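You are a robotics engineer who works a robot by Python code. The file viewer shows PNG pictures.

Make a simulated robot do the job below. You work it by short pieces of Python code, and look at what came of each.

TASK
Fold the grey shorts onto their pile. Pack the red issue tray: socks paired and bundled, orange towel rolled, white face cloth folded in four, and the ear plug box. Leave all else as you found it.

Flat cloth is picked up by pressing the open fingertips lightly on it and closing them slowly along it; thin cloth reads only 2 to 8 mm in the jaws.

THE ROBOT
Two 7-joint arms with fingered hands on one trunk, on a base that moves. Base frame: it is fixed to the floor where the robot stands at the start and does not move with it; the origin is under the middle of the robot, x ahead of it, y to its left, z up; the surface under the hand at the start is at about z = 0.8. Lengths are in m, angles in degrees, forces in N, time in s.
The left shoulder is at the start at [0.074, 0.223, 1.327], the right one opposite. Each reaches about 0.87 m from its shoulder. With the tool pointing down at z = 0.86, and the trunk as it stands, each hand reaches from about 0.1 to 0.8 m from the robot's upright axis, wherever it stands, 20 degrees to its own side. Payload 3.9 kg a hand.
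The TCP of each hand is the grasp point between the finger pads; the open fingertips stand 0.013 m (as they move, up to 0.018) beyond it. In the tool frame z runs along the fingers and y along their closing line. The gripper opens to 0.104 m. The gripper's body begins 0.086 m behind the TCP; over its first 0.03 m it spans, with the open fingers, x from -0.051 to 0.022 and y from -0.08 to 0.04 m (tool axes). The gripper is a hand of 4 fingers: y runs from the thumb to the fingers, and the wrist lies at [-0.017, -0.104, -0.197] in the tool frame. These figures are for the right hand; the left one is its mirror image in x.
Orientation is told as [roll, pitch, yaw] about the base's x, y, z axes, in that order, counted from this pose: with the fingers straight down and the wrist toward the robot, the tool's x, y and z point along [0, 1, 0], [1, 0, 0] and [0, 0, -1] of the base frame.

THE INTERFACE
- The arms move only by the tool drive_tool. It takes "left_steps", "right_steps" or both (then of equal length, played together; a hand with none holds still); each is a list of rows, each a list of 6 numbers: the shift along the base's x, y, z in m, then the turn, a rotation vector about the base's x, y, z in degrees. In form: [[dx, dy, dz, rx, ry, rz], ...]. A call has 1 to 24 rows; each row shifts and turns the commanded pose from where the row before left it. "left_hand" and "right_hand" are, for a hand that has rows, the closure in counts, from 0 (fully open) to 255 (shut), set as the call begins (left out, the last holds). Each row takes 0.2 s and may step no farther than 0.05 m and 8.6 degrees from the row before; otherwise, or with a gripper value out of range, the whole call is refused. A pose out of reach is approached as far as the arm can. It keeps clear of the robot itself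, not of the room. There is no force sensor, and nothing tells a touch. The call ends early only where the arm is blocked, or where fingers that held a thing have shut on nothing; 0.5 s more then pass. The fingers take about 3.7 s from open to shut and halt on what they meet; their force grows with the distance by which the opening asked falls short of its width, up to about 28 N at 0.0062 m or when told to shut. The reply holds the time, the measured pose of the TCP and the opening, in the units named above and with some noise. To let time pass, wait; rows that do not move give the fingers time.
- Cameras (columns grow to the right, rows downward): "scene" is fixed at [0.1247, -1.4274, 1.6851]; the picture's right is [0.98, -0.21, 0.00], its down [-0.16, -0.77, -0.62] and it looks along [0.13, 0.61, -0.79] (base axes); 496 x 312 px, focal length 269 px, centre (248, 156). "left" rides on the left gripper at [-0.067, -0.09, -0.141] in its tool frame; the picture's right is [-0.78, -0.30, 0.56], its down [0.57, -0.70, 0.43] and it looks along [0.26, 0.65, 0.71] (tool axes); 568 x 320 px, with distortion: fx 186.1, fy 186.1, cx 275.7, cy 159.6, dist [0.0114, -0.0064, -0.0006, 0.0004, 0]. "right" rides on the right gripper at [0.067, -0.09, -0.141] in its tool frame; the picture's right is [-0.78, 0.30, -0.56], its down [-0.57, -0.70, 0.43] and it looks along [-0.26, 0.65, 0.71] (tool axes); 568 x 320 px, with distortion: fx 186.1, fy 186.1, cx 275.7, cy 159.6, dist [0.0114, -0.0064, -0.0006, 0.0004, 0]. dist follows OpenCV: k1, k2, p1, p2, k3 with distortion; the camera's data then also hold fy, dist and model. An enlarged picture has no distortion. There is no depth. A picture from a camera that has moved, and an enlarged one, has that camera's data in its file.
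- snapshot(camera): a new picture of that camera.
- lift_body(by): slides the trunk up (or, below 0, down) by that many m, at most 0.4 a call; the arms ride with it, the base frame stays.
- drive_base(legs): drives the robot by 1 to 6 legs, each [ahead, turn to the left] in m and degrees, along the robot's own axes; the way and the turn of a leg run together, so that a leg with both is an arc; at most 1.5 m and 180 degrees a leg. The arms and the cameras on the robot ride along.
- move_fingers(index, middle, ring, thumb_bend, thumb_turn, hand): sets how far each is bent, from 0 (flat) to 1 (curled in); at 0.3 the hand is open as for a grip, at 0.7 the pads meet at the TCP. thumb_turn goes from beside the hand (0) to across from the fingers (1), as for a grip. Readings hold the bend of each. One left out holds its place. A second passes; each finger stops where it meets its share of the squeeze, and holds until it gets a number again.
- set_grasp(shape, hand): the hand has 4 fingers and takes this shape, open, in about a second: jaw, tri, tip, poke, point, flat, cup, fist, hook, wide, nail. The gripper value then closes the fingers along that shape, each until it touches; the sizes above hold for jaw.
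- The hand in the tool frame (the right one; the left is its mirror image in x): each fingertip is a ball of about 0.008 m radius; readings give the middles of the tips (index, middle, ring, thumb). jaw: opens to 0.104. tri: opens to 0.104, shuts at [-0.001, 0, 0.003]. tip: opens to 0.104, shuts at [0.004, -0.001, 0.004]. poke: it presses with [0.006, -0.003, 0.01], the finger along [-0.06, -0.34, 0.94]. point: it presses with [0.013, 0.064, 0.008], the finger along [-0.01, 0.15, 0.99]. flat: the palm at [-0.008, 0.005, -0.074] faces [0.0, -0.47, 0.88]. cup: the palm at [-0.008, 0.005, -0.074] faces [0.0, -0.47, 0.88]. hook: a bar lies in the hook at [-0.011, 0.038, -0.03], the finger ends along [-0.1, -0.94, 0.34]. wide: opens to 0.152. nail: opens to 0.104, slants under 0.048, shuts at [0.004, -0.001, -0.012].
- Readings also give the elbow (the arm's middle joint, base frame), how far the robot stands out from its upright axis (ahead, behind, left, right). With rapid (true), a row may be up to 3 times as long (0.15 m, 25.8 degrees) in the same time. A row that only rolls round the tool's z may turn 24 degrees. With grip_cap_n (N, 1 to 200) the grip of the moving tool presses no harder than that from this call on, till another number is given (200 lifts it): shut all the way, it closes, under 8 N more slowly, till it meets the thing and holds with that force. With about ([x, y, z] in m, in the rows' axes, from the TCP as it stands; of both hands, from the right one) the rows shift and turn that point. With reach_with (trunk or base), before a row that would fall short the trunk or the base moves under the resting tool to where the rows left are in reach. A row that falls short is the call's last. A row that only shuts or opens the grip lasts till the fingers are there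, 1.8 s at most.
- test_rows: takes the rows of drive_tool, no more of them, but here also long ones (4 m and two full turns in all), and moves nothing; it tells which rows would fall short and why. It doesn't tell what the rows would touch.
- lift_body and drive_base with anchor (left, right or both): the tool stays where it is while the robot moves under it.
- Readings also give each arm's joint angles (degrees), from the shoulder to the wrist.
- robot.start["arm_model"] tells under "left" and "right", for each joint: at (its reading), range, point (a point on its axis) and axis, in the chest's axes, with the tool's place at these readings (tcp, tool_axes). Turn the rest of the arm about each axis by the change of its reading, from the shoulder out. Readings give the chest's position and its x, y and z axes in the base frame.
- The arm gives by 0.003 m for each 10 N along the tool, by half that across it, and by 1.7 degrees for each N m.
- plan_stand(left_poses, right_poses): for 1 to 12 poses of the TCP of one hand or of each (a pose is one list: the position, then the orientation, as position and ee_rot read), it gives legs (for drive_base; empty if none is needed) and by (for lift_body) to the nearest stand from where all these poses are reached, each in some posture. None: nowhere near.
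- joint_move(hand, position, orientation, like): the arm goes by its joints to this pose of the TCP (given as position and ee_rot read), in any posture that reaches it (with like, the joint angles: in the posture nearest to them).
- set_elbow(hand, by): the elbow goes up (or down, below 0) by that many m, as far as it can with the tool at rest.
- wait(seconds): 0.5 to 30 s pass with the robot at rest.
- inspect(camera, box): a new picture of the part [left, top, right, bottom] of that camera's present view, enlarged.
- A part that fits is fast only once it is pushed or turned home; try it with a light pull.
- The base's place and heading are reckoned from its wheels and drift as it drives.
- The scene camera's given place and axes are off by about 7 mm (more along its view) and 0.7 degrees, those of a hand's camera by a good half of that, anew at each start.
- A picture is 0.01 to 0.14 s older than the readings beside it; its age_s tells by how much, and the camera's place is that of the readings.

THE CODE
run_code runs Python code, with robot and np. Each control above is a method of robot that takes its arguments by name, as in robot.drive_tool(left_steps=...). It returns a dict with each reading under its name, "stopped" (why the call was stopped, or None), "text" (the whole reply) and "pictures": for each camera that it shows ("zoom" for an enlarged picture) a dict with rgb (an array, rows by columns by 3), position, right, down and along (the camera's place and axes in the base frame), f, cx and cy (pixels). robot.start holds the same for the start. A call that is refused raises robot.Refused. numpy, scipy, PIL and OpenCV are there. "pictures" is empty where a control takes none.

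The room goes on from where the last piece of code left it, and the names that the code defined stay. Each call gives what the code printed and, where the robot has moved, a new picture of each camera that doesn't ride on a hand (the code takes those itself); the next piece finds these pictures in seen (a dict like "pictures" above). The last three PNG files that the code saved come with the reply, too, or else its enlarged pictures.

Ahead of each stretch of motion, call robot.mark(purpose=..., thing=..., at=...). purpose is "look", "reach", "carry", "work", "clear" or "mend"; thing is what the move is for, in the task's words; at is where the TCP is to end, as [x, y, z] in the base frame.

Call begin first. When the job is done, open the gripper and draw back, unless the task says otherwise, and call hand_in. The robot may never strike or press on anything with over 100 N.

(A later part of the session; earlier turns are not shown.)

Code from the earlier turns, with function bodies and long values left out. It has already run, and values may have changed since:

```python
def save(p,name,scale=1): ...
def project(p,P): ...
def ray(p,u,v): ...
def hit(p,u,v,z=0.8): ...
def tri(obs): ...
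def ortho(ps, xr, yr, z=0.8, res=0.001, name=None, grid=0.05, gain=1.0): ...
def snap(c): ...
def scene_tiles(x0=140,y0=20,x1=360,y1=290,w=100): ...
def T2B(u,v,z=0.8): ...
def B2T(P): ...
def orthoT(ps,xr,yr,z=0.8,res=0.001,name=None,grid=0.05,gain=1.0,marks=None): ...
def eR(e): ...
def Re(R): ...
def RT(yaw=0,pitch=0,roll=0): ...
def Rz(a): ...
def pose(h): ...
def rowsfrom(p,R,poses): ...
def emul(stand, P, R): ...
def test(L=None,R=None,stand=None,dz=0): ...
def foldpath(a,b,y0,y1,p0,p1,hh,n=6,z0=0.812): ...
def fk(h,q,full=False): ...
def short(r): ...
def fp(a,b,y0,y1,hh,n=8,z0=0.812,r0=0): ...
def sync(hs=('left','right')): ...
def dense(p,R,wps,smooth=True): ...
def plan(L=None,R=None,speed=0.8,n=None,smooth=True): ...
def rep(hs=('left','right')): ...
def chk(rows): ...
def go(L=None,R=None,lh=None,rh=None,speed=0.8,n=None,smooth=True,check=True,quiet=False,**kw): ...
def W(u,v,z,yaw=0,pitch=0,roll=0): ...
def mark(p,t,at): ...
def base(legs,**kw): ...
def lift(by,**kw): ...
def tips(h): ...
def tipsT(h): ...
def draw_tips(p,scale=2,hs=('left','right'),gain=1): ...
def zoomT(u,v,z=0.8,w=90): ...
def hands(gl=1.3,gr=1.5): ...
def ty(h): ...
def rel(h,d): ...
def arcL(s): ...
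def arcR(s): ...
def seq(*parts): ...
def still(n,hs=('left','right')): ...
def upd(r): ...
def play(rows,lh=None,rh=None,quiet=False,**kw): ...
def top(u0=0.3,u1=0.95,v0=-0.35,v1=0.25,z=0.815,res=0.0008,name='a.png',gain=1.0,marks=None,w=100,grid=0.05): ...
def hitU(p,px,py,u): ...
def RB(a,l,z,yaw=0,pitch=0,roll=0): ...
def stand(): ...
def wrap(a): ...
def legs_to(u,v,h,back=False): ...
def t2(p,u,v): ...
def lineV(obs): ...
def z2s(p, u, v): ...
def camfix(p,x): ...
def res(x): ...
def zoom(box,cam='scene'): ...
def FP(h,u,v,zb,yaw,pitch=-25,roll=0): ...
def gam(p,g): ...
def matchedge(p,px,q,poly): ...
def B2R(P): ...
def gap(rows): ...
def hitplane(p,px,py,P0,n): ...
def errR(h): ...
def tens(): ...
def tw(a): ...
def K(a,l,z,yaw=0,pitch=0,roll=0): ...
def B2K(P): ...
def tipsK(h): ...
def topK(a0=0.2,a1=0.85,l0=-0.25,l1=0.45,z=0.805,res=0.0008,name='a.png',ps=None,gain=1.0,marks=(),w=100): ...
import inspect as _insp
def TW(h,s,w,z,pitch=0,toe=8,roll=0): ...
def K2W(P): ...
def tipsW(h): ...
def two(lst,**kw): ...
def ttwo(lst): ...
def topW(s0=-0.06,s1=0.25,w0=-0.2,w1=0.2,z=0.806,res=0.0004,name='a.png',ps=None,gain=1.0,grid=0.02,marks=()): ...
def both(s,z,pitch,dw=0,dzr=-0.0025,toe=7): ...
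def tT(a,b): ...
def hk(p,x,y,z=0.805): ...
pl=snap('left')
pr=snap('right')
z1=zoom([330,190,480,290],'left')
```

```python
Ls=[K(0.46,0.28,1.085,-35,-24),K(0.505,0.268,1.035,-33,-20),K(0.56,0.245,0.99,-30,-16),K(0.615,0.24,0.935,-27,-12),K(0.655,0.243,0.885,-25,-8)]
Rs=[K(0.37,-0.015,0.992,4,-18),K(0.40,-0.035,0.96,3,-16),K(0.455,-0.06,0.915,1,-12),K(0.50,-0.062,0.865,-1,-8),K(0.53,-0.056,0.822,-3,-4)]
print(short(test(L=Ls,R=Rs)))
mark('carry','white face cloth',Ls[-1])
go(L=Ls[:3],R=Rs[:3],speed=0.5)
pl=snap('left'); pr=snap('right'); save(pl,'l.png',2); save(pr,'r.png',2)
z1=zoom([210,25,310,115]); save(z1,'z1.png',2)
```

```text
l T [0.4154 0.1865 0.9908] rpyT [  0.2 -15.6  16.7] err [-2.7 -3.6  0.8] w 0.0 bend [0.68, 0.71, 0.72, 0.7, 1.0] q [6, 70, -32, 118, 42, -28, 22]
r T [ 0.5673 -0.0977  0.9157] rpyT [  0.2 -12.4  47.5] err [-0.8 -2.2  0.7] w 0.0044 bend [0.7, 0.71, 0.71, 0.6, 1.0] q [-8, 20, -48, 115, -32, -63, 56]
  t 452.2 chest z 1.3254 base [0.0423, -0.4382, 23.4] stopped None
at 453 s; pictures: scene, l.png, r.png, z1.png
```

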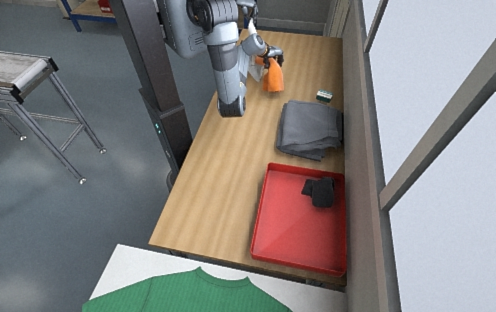

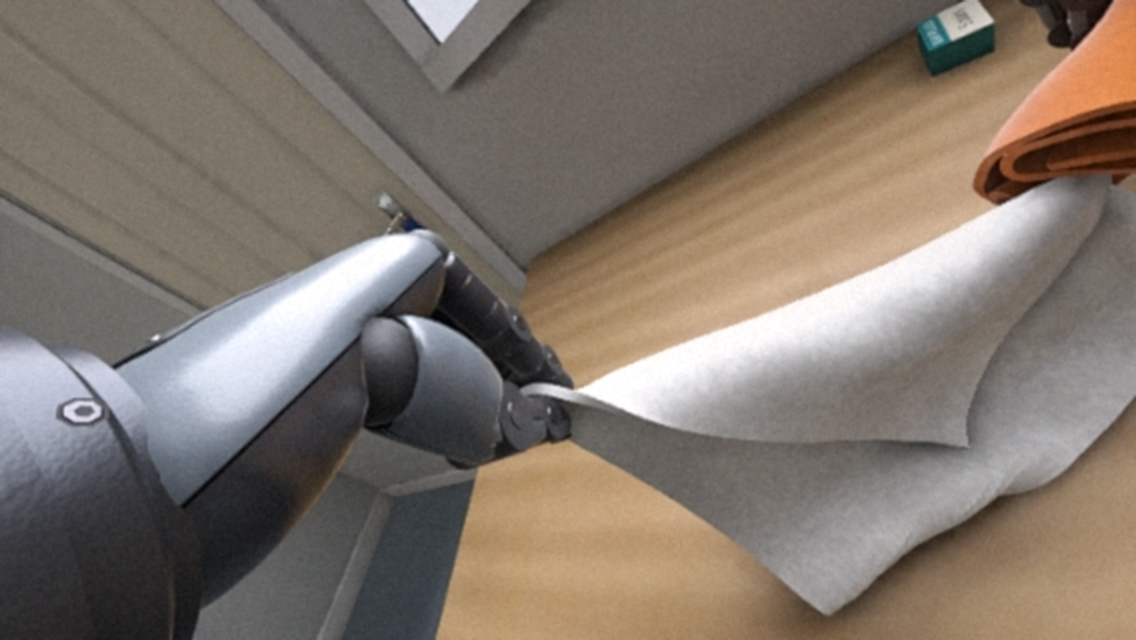

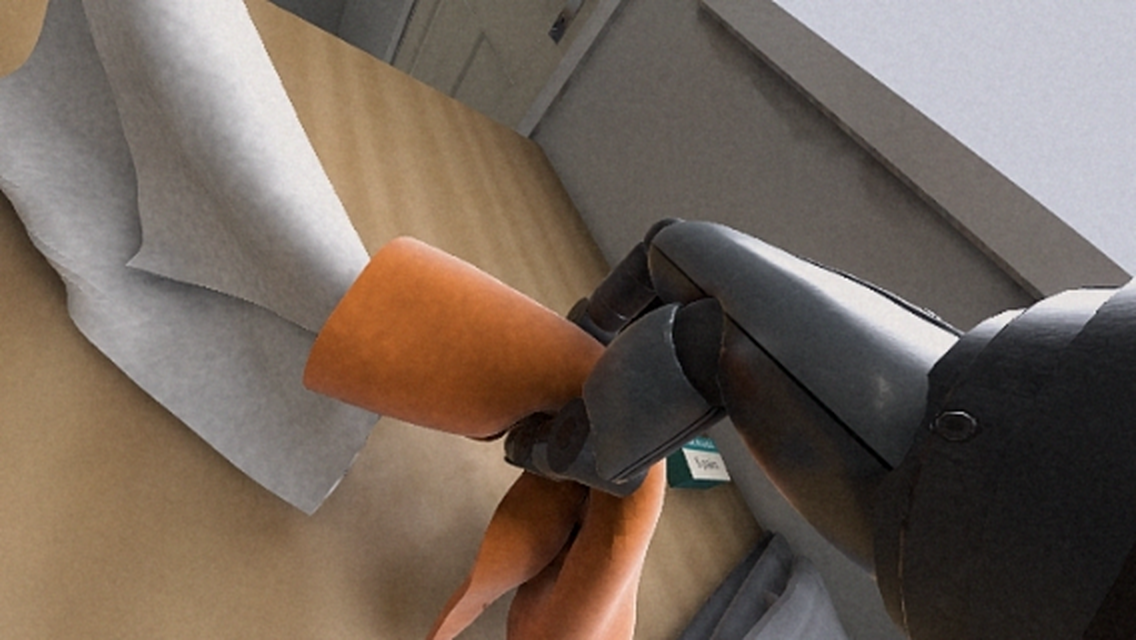

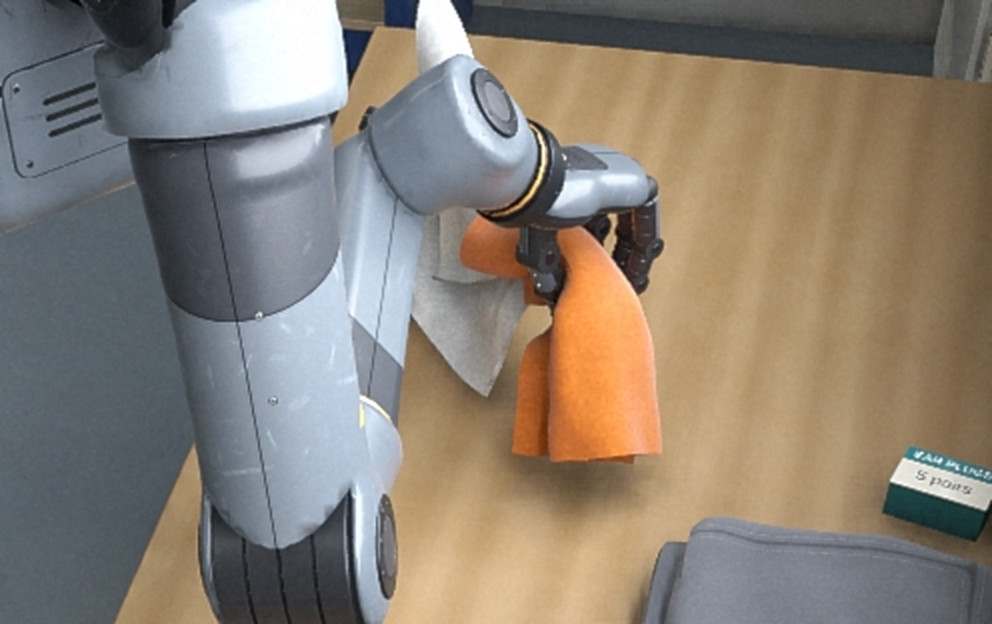

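```python
z1=zoom([390,190,568,320],'left'); save(z1,'z1.png',2)
z2=zoom([0,20,200,270],'right'); save(z2,'z2.png',2)
print('A',np.round(B2K(hit(pl,830/2,612/2,0.81)),3))
print('mid',np.round(B2K(hit(pl,1000/2,495/2,0.81)),3))
print('D',np.round(B2K(hit(pr,311/2,514/2,0.81)),3))
r=tT((968,447),(128,265)); print('C',np.round(B2K(r[0]),3),r[1])
```

```text
A [0.477 0.246 0.81 ]
mid [0.441 0.147 0.81 ]
D [ 0.4   -0.005  0.81 ]
C [0.456 0.134 0.824] [0.0002186364357841875, 0.00021863643578423636]
at 453 s; pictures: z1.png, z2.png
```

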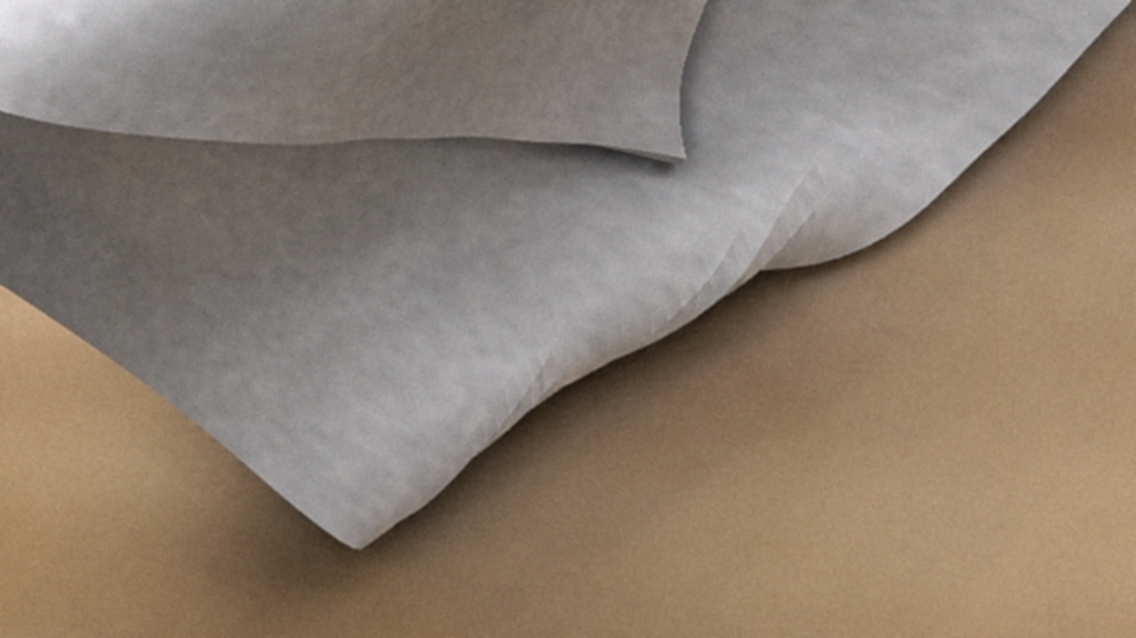

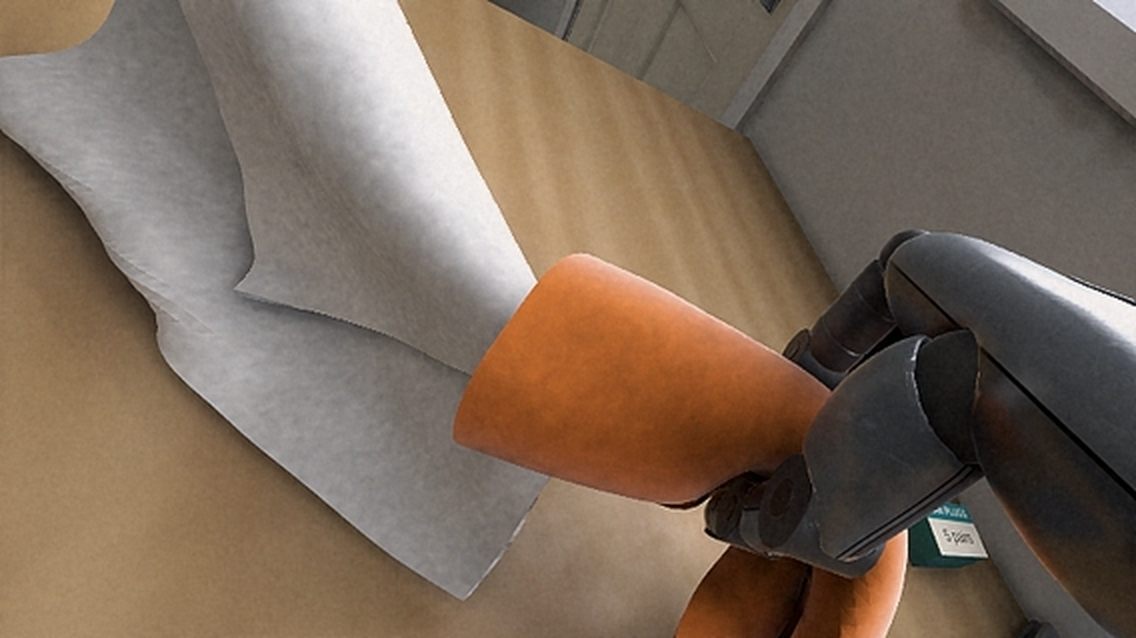

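```python
go(L=Ls[3:],R=Rs[3:],speed=0.45)
pl=snap('left'); pr=snap('right'); save(pl,'l.png',2); save(pr,'r.png',2)
z1=zoom([225,35,325,115]); save(z1,'z1.png',2)
```

```text
l T [0.4819 0.2538 0.8862] rpyT [ 0.4 -8.  21.6] err [-2.8 -4.1  1.2] w 0.0 bend [0.68, 0.71, 0.72, 0.7, 1.0] q [27, 49, -46, 86, 45, -31, 14]
r T [ 0.6154 -0.0399  0.8241] rpyT [ 0.3 -4.  43.6] err [-1.2 -1.8  2.1] w 0.0042 bend [0.7, 0.71, 0.71, 0.6, 1.0] q [6, 11, -43, 88, -22, -58, 58]
  t 454.8 chest z 1.3251 base [0.0423, -0.4382, 23.4] stopped None
at 455 s; pictures: scene, l.png, r.png, z1.png
```

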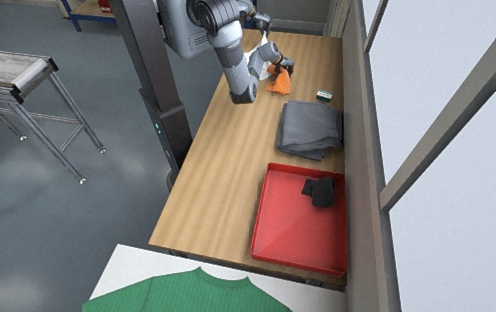

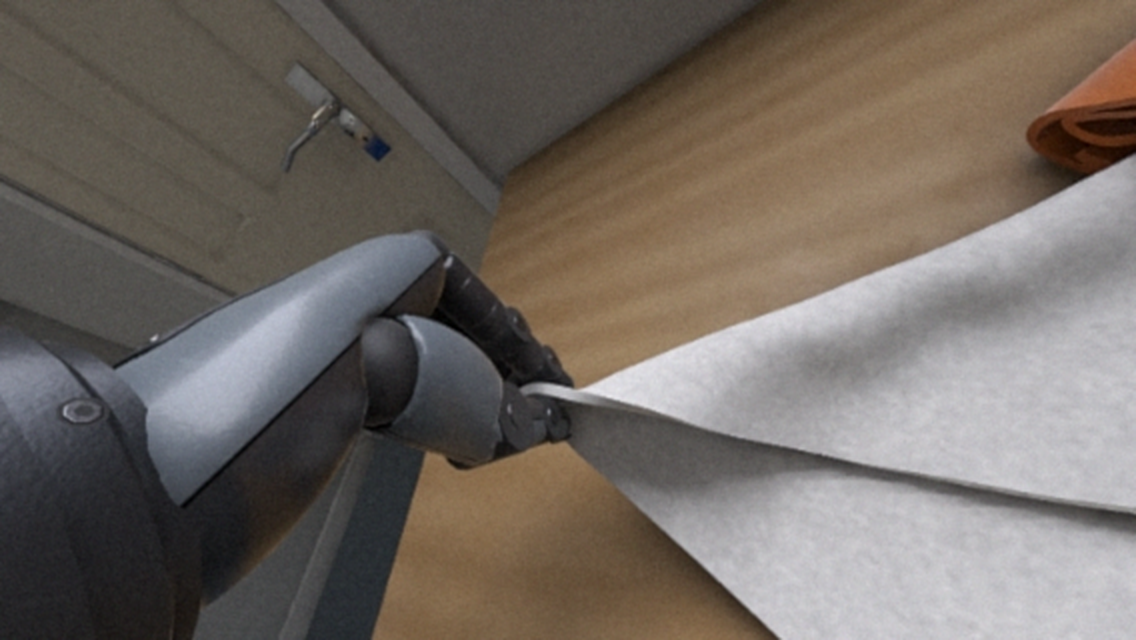

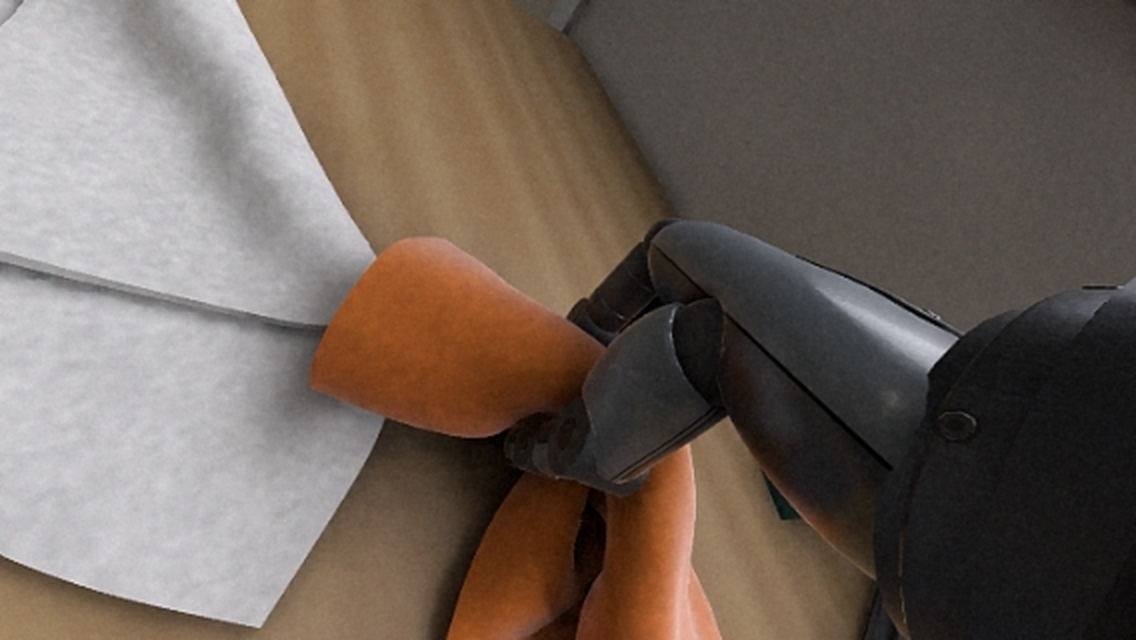

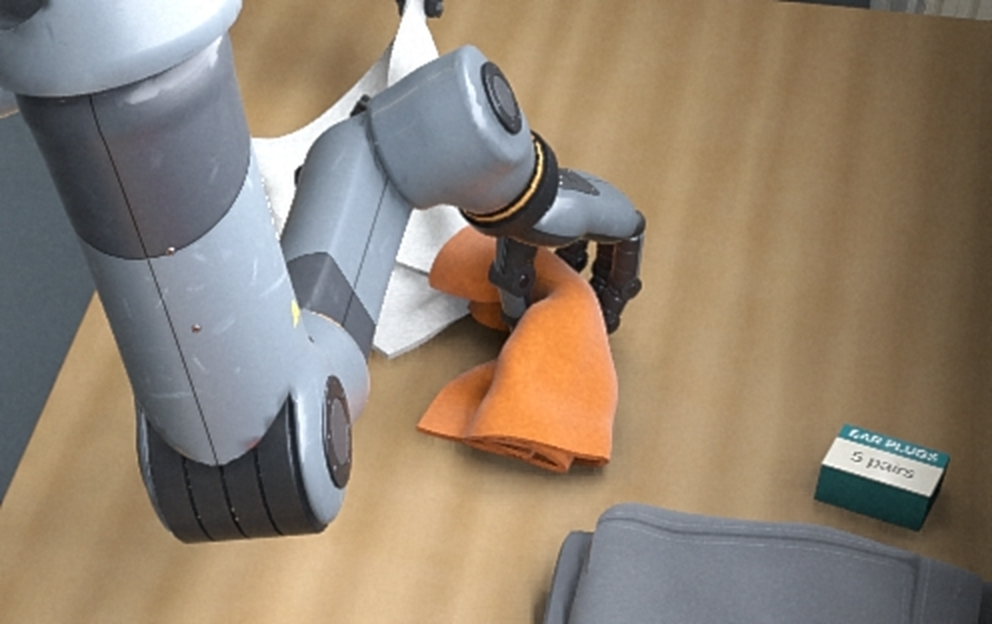

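```python
Ra=K(0.528,-0.054,0.828,-3,-4)
mark('clear','orange towel',K(0.52,-0.05,0.90))
go(R=[Ra],rh=20,n=13,quiet=True)
Rs=[K(0.523,-0.05,0.895,-1,-6),K(0.44,0.04,0.915,10,-12)]
mark('reach','white face cloth',Rs[-1])
go(R=Rs,speed=0.8)
pl=snap('left'); pr=snap('right'); save(pr,'r.png',2)
topK(0.35,0.75,-0.25,0.33,0.812,res=0.0006,name='a.png',ps=[pr])
z1=zoom([225,35,325,115]); save(z1,'z1.png',2)
```

```text
r T [ 0.4834 -0.0396  0.9156] rpyT [  0.  -12.1  56.8] err [-1.6 -1.8  0.6] w 0.0941 bend [0.35, 0.33, 0.33, 0.34, 0.98] q [-2, 12, -57, 108, -33, -65, 54]
  t 460.3 chest z 1.3249 base [0.0423, -0.4382, 23.4] stopped None
at 460 s; pictures: scene, r.png, a.png, z1.png
```

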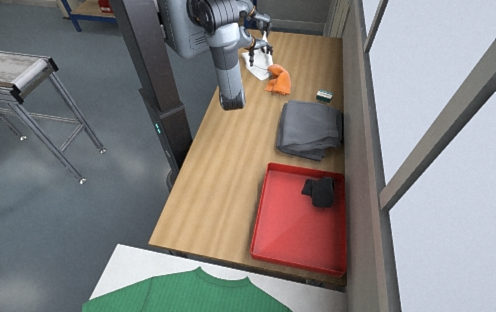

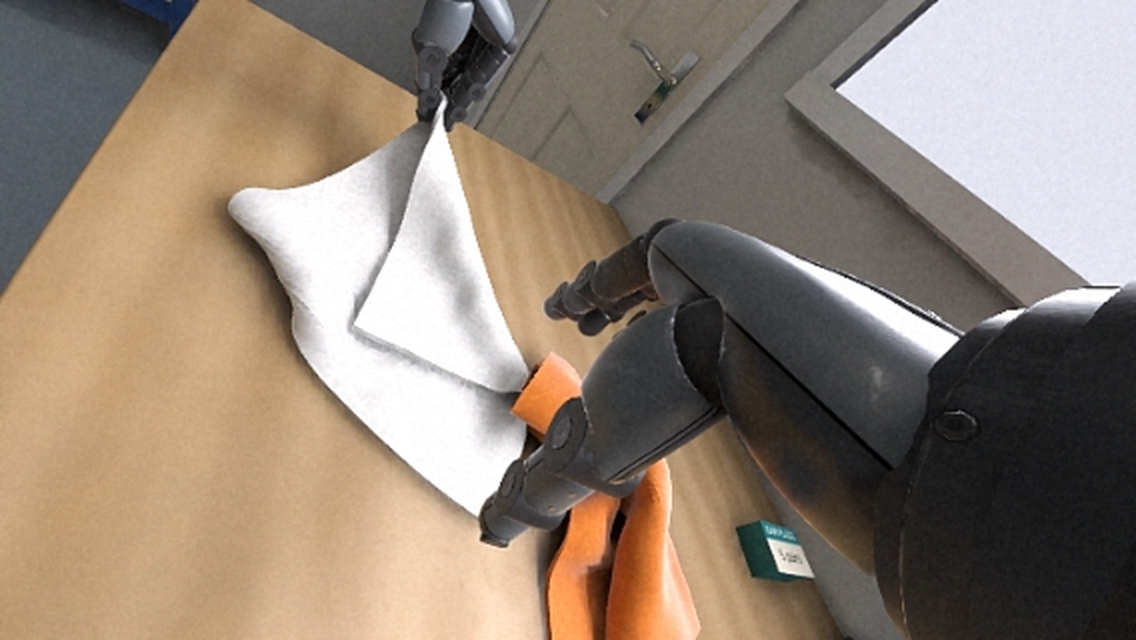

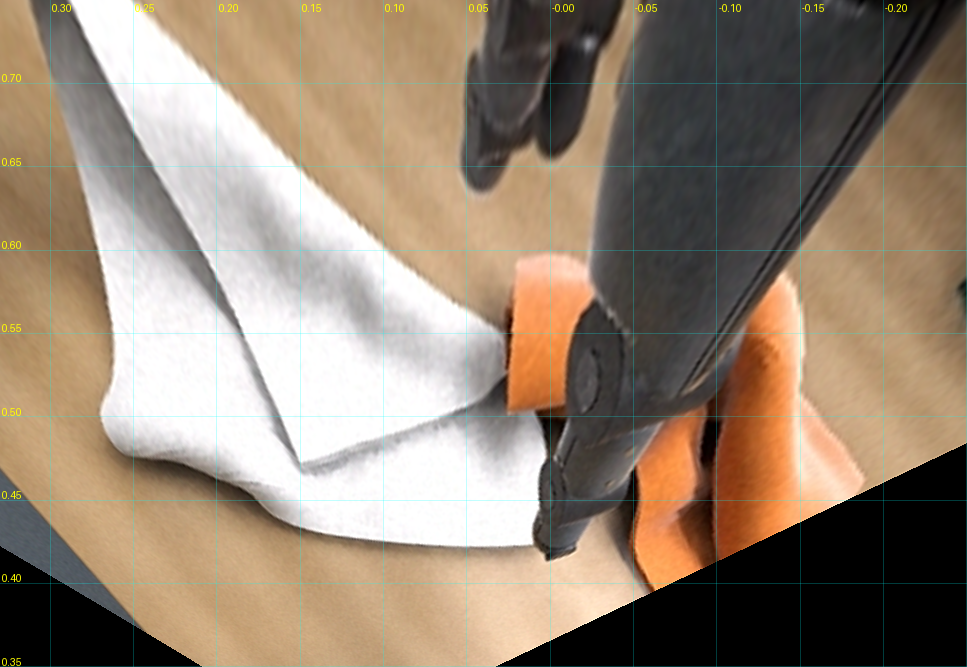

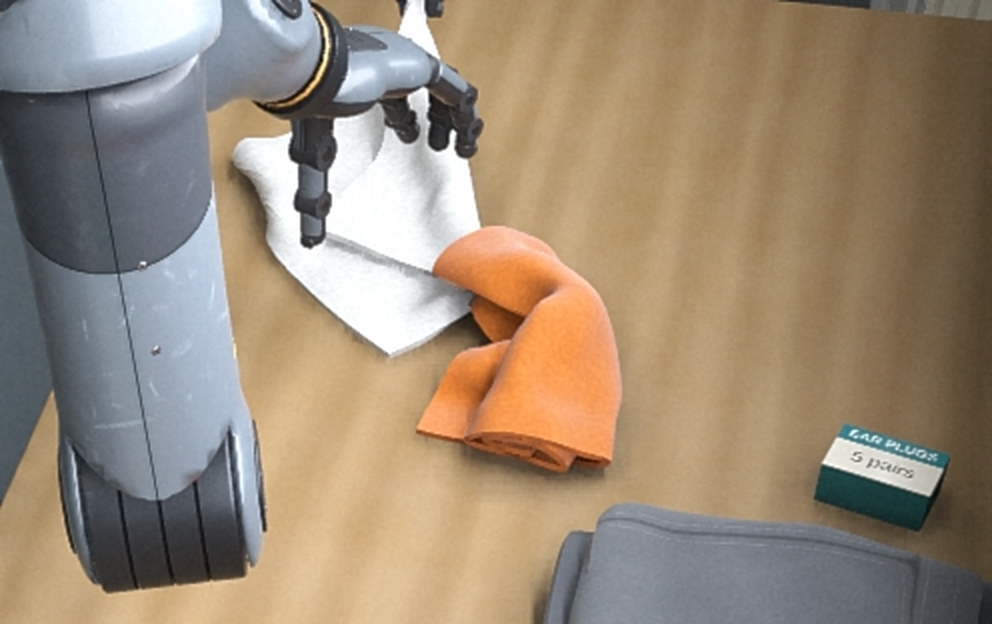

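```python
z1=zoom([150,130,280,215],'right'); save(z1,'z1.png',2)
def thumbpose(a,l,zt,yaw,pitch=-37,half=0.029):
    c,s=np.cos(np.radians(-pitch)),np.sin(np.radians(-pitch))
    fw=half*c-0.002*s; up=half*s+0.002*c
    return K(a+fw*np.cos(np.radians(yaw)),l+fw*np.sin(np.radians(yaw)),zt+up,yaw,pitch)
T0=thumbpose(0.455,0.118,0.845,20); T1=thumbpose(0.458,0.119,0.8168,20); T2=thumbpose(0.490,0.131,0.8168,20)
print(short(test(R=[T0,T1,T2])))
print(short(test(L=[K(0.57,0.25,0.93,-10,-10),K(0.45,0.25,0.83,10,-8)],R=[K(0.47,0.09,0.87,40,-25),K(0.445,0.03,0.83,60,-12)])))
```

```text
at 460 s; pictures: scene, z1.png
```

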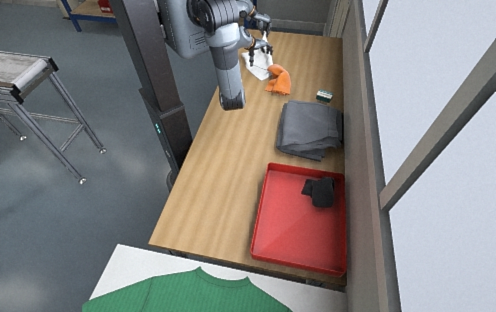

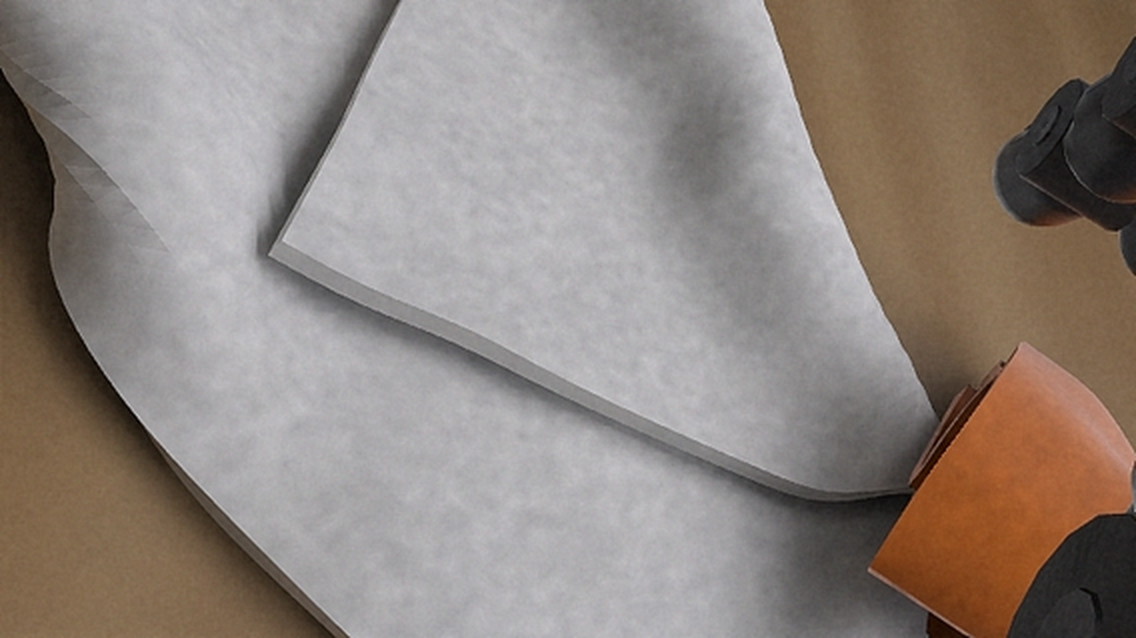

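```python
T0=thumbpose(0.452,0.115,0.85,20); T1=thumbpose(0.458,0.119,0.8180,20); T2=thumbpose(0.488,0.130,0.8178,20)
mark('reach','white face cloth',T2)
go(R=[T0,T1],rh=150,n=10,quiet=True)
print(np.round(tipsK('right'),4))
pr=snap('right'); save(pr,'r0.png',2)
go(R=[T2],speed=0.25)
print(np.round(tipsK('right'),4))
pr=snap('right'); save(pr,'r.png',2)
pl=snap('left'); save(pl,'l.png',2)
```

```text
[[0.4973 0.1442 0.8523]
 [0.504  0.1249 0.8524]
 [0.51   0.105  0.8548]
 [0.4558 0.1188 0.8184]]
r T [0.4597 0.0774 0.8383] rpyT [ -0.1 -36.9  66.9] err [-1.5 -1.6  1.5] w 0.0426 bend [0.53, 0.54, 0.53, 0.53, 1.0] q [15, 7, -65, 64, -78, -39, 110]
  t 464.0 chest z 1.3254 base [0.0423, -0.4382, 23.4] stopped None
[[0.5274 0.1552 0.8524]
 [0.5341 0.1358 0.8524]
 [0.5401 0.116  0.8549]
 [0.4859 0.1297 0.8186]]
at 464 s; pictures: scene, r0.png, r.png, l.png
```

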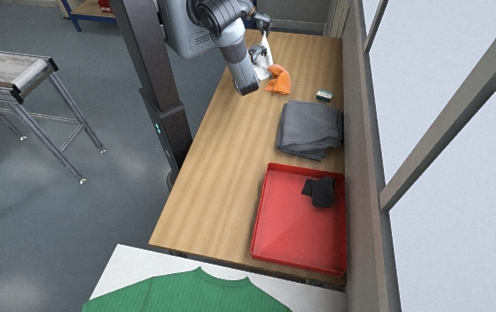

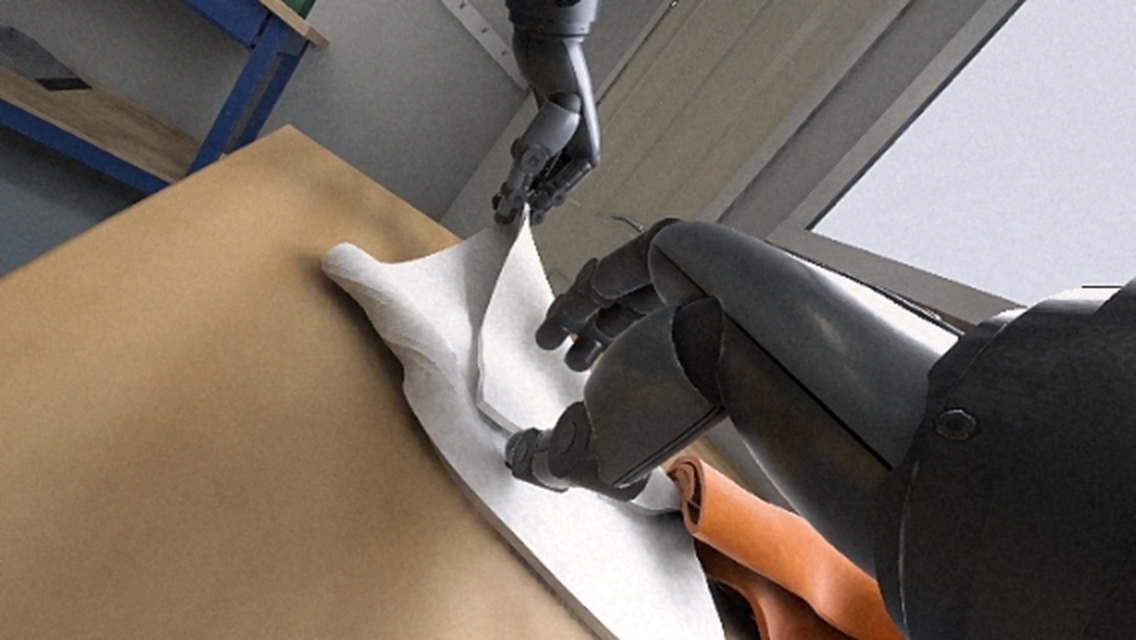

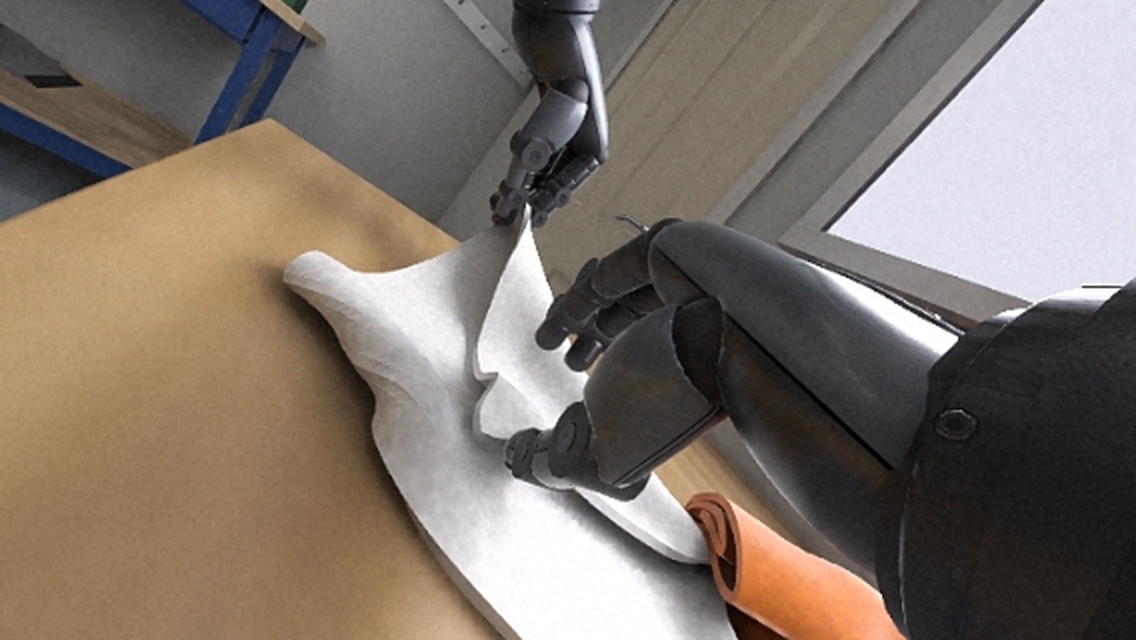

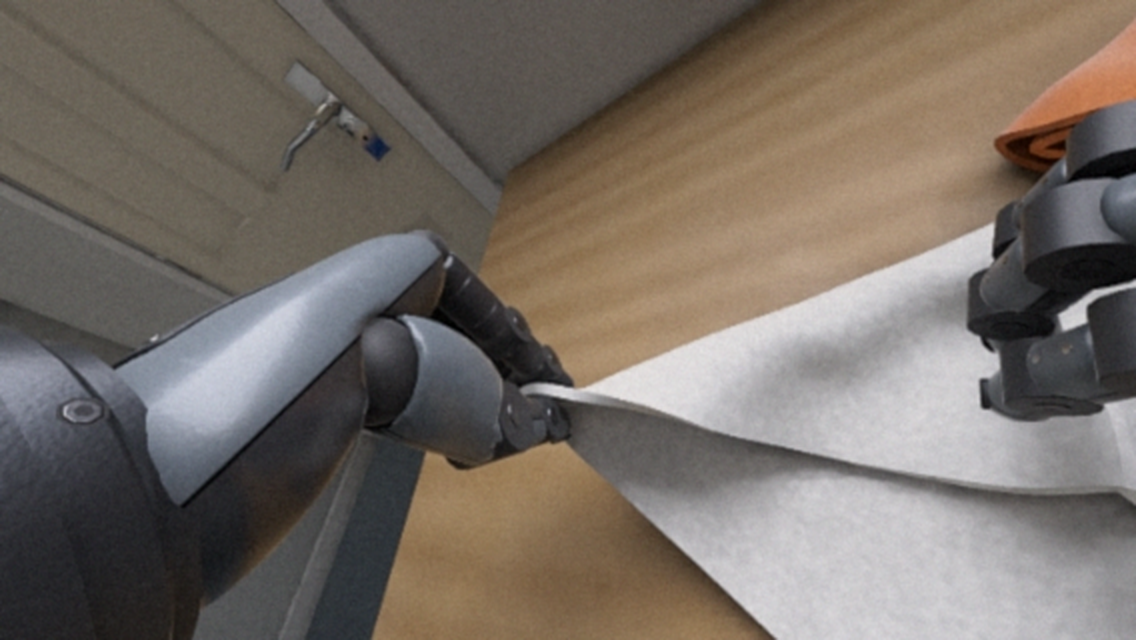

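```python
z1=zoom([215,160,335,260],'right'); save(z1,'z1.png',2)
z2=zoom([235,52,290,90]); save(z2,'z2.png',2)
```

```text
at 464 s; pictures: z1.png, z2.png
```

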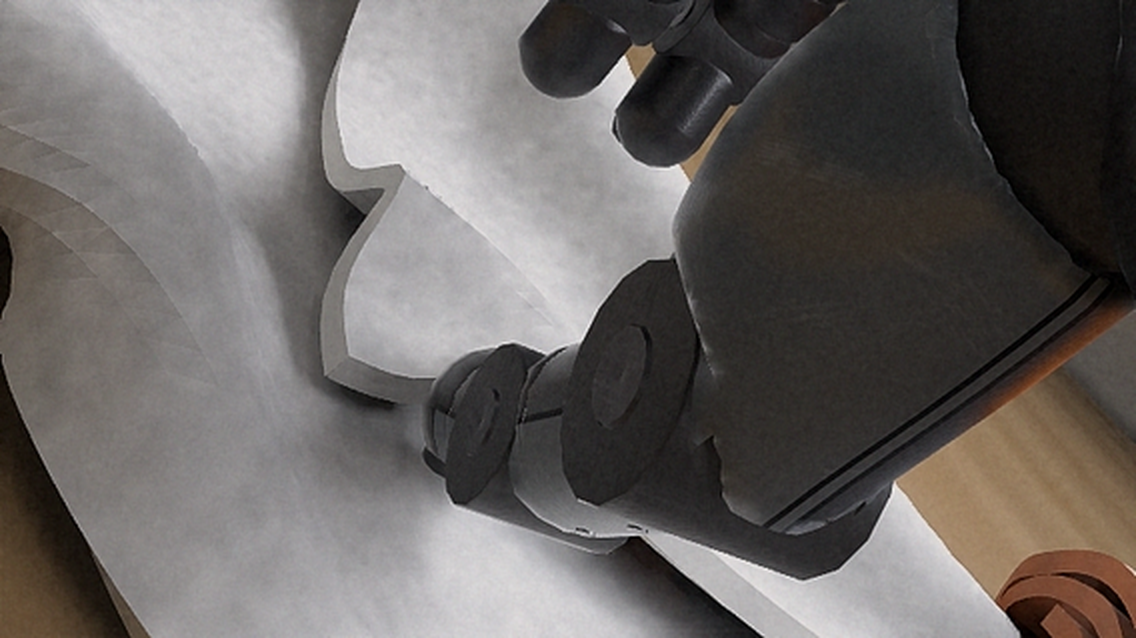

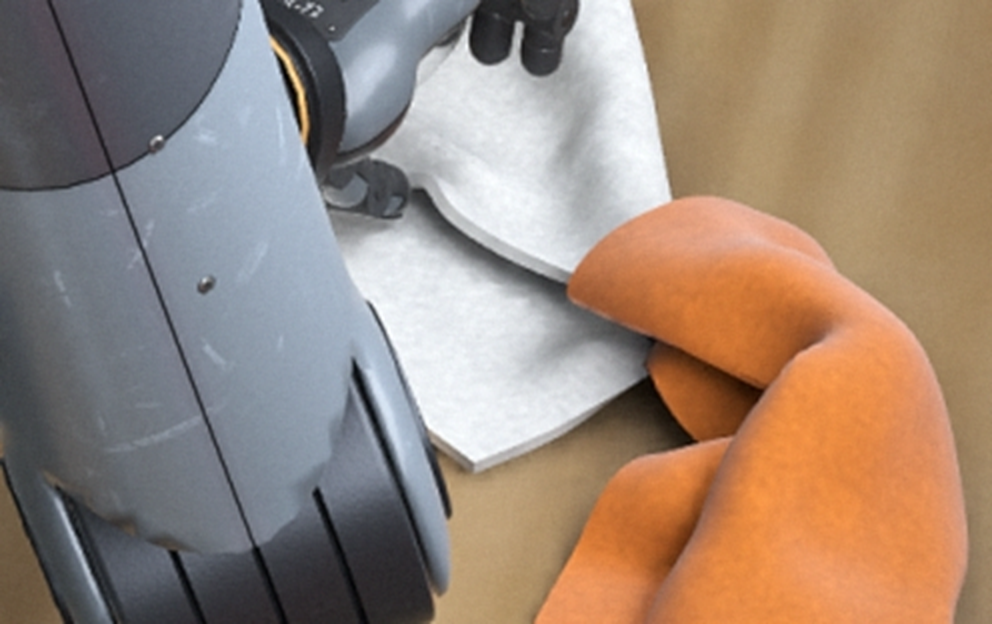

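```python
T3=thumbpose(0.489,0.1305,0.8180,20,pitch=-3,half=0.0345)
Tm=thumbpose(0.4885,0.1303,0.8180,20,pitch=-20,half=0.0325)
go(R=[Tm,T3],rh=125,n=6,quiet=True)
print(np.round(tipsK('right'),4))
T4=thumbpose(0.503,0.1355,0.8190,20,pitch=-3,half=0.008)
go(R=[T4],rh=255,n=10,grip_cap_n=9)
print(np.round(tipsK('right'),4))
pr=snap('right'); save(pr,'r.png',2)
pl=snap('left'); save(pl,'l.png',2)
z2=zoom([235,48,290,86]); save(z2,'z2.png',2)
```

```text
[[0.5473 0.1626 0.8204]
 [0.5549 0.1437 0.8206]
 [0.5615 0.124  0.8233]
 [0.486  0.1307 0.8178]]
r T [0.4607 0.0803 0.8236] rpyT [ 0.1 -3.3 66.8] err [-1.1 -0.5  2.2] w 0.0 bend [0.68, 0.7, 0.72, 0.68, 1.0] q [22, -1, -60, 70, -14, -53, 55]
  t 468.2 chest z 1.3256 base [0.0423, -0.4382, 23.4] stopped None
[[0.5126 0.1478 0.8189]
 [0.5176 0.1298 0.8192]
 [0.5194 0.1118 0.8228]
 [0.4966 0.1335 0.8188]]
at 468 s; pictures: scene, r.png, l.png, z2.png
```

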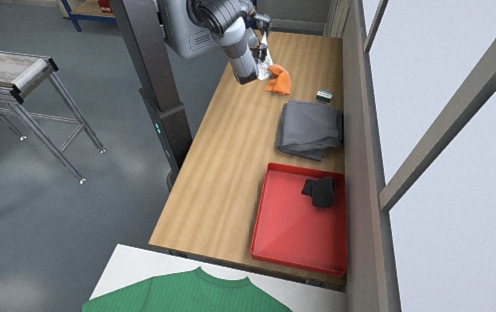

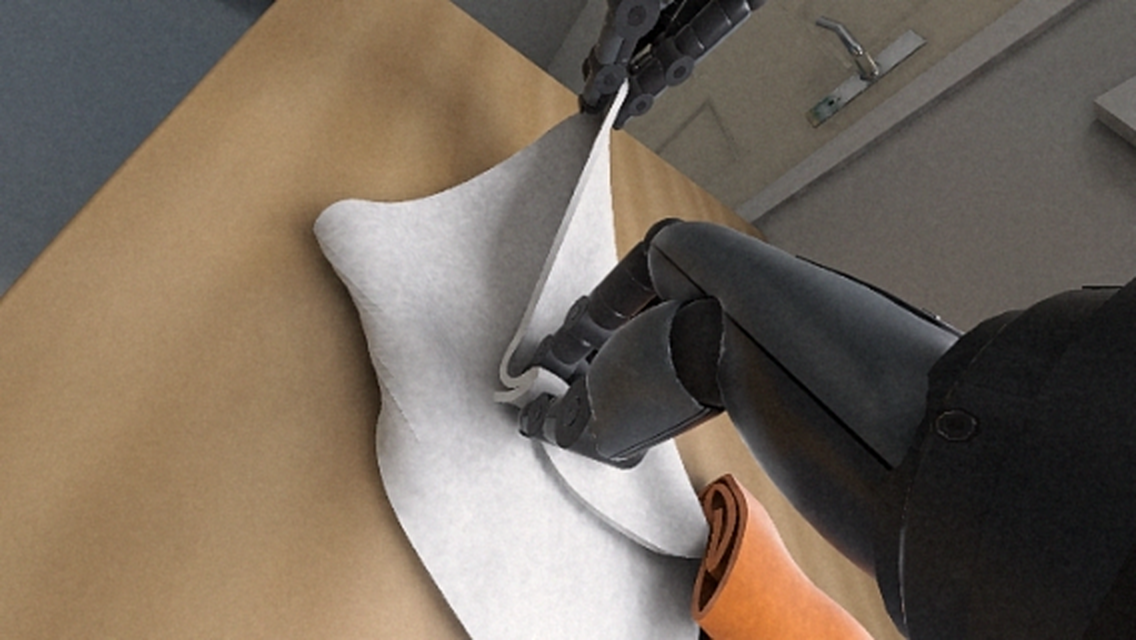

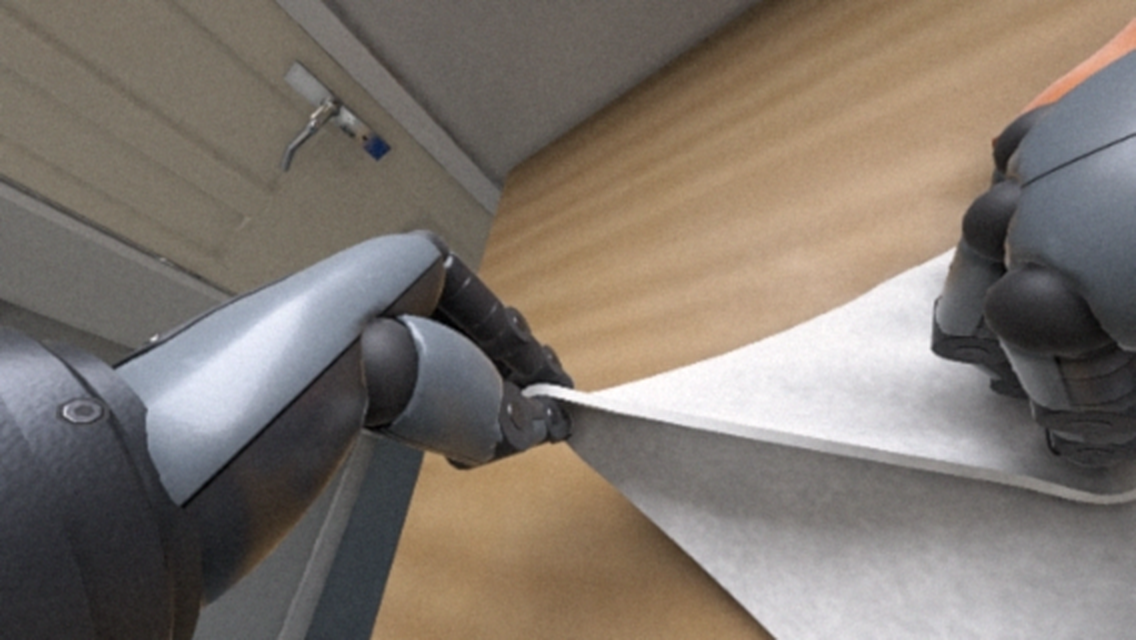

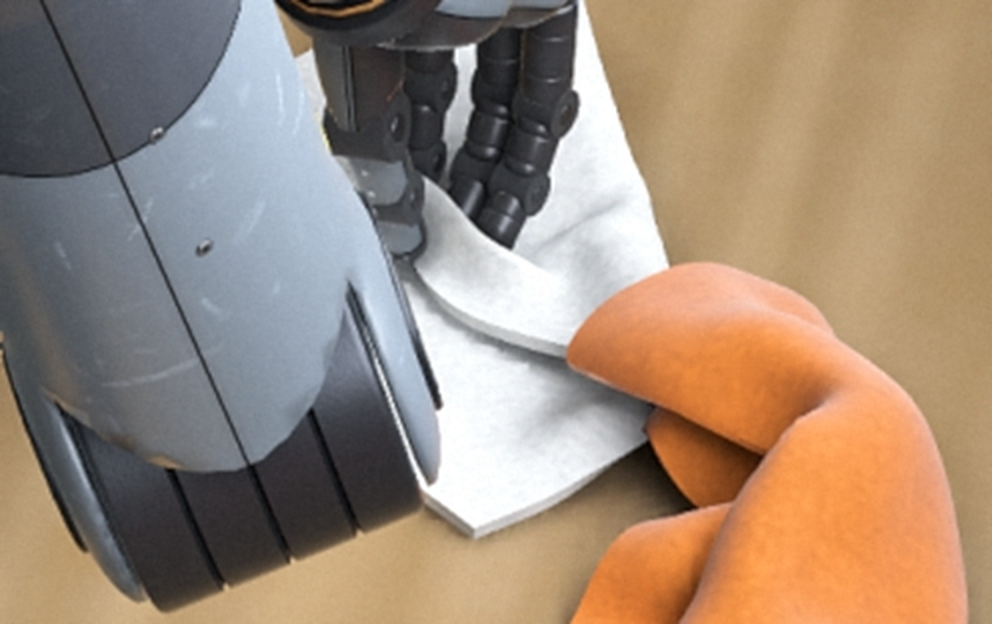

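```python
Ls=[K(0.605,0.243,0.912,-16,-8),K(0.52,0.238,0.895,-3,-9),K(0.455,0.237,0.852,8,-9)]
Rs=[K(0.502,0.112,0.858,32,-6),K(0.470,0.072,0.860,50,-8),K(0.450,0.057,0.842,62,-8)]
print(short(test(L=Ls,R=Rs)))
mark('work','white face cloth',Ls[-1])
go(L=Ls,R=Rs,speed=0.5)
pr=snap('right'); save(pr,'r.png',2)
pl=snap('left'); save(pl,'l.png',2)
z2=zoom([225,45,295,100]); save(z2,'z2.png',2)
```

```text
l T [0.349  0.1047 0.8532] rpyT [ 0.4 -9.  54.3] err [-3.  -3.6  1.2] w 0.0 bend [0.69, 0.71, 0.72, 0.7, 1.0] q [-18, 36, -32, 113, -20, -49, 61]
r T [ 0.4788 -0.0207  0.844 ] rpyT [  0.2  -8.3 108.5] err [-0.7 -1.8  2. ] w 0.0 bend [0.67, 0.71, 0.72, 0.68, 1.0] q [27, 35, -71, 102, 26, -33, 16]
  t 471.1 chest z 1.3252 base [0.0423, -0.4382, 23.4] stopped None
at 471 s; pictures: scene, r.png, l.png, z2.png
```

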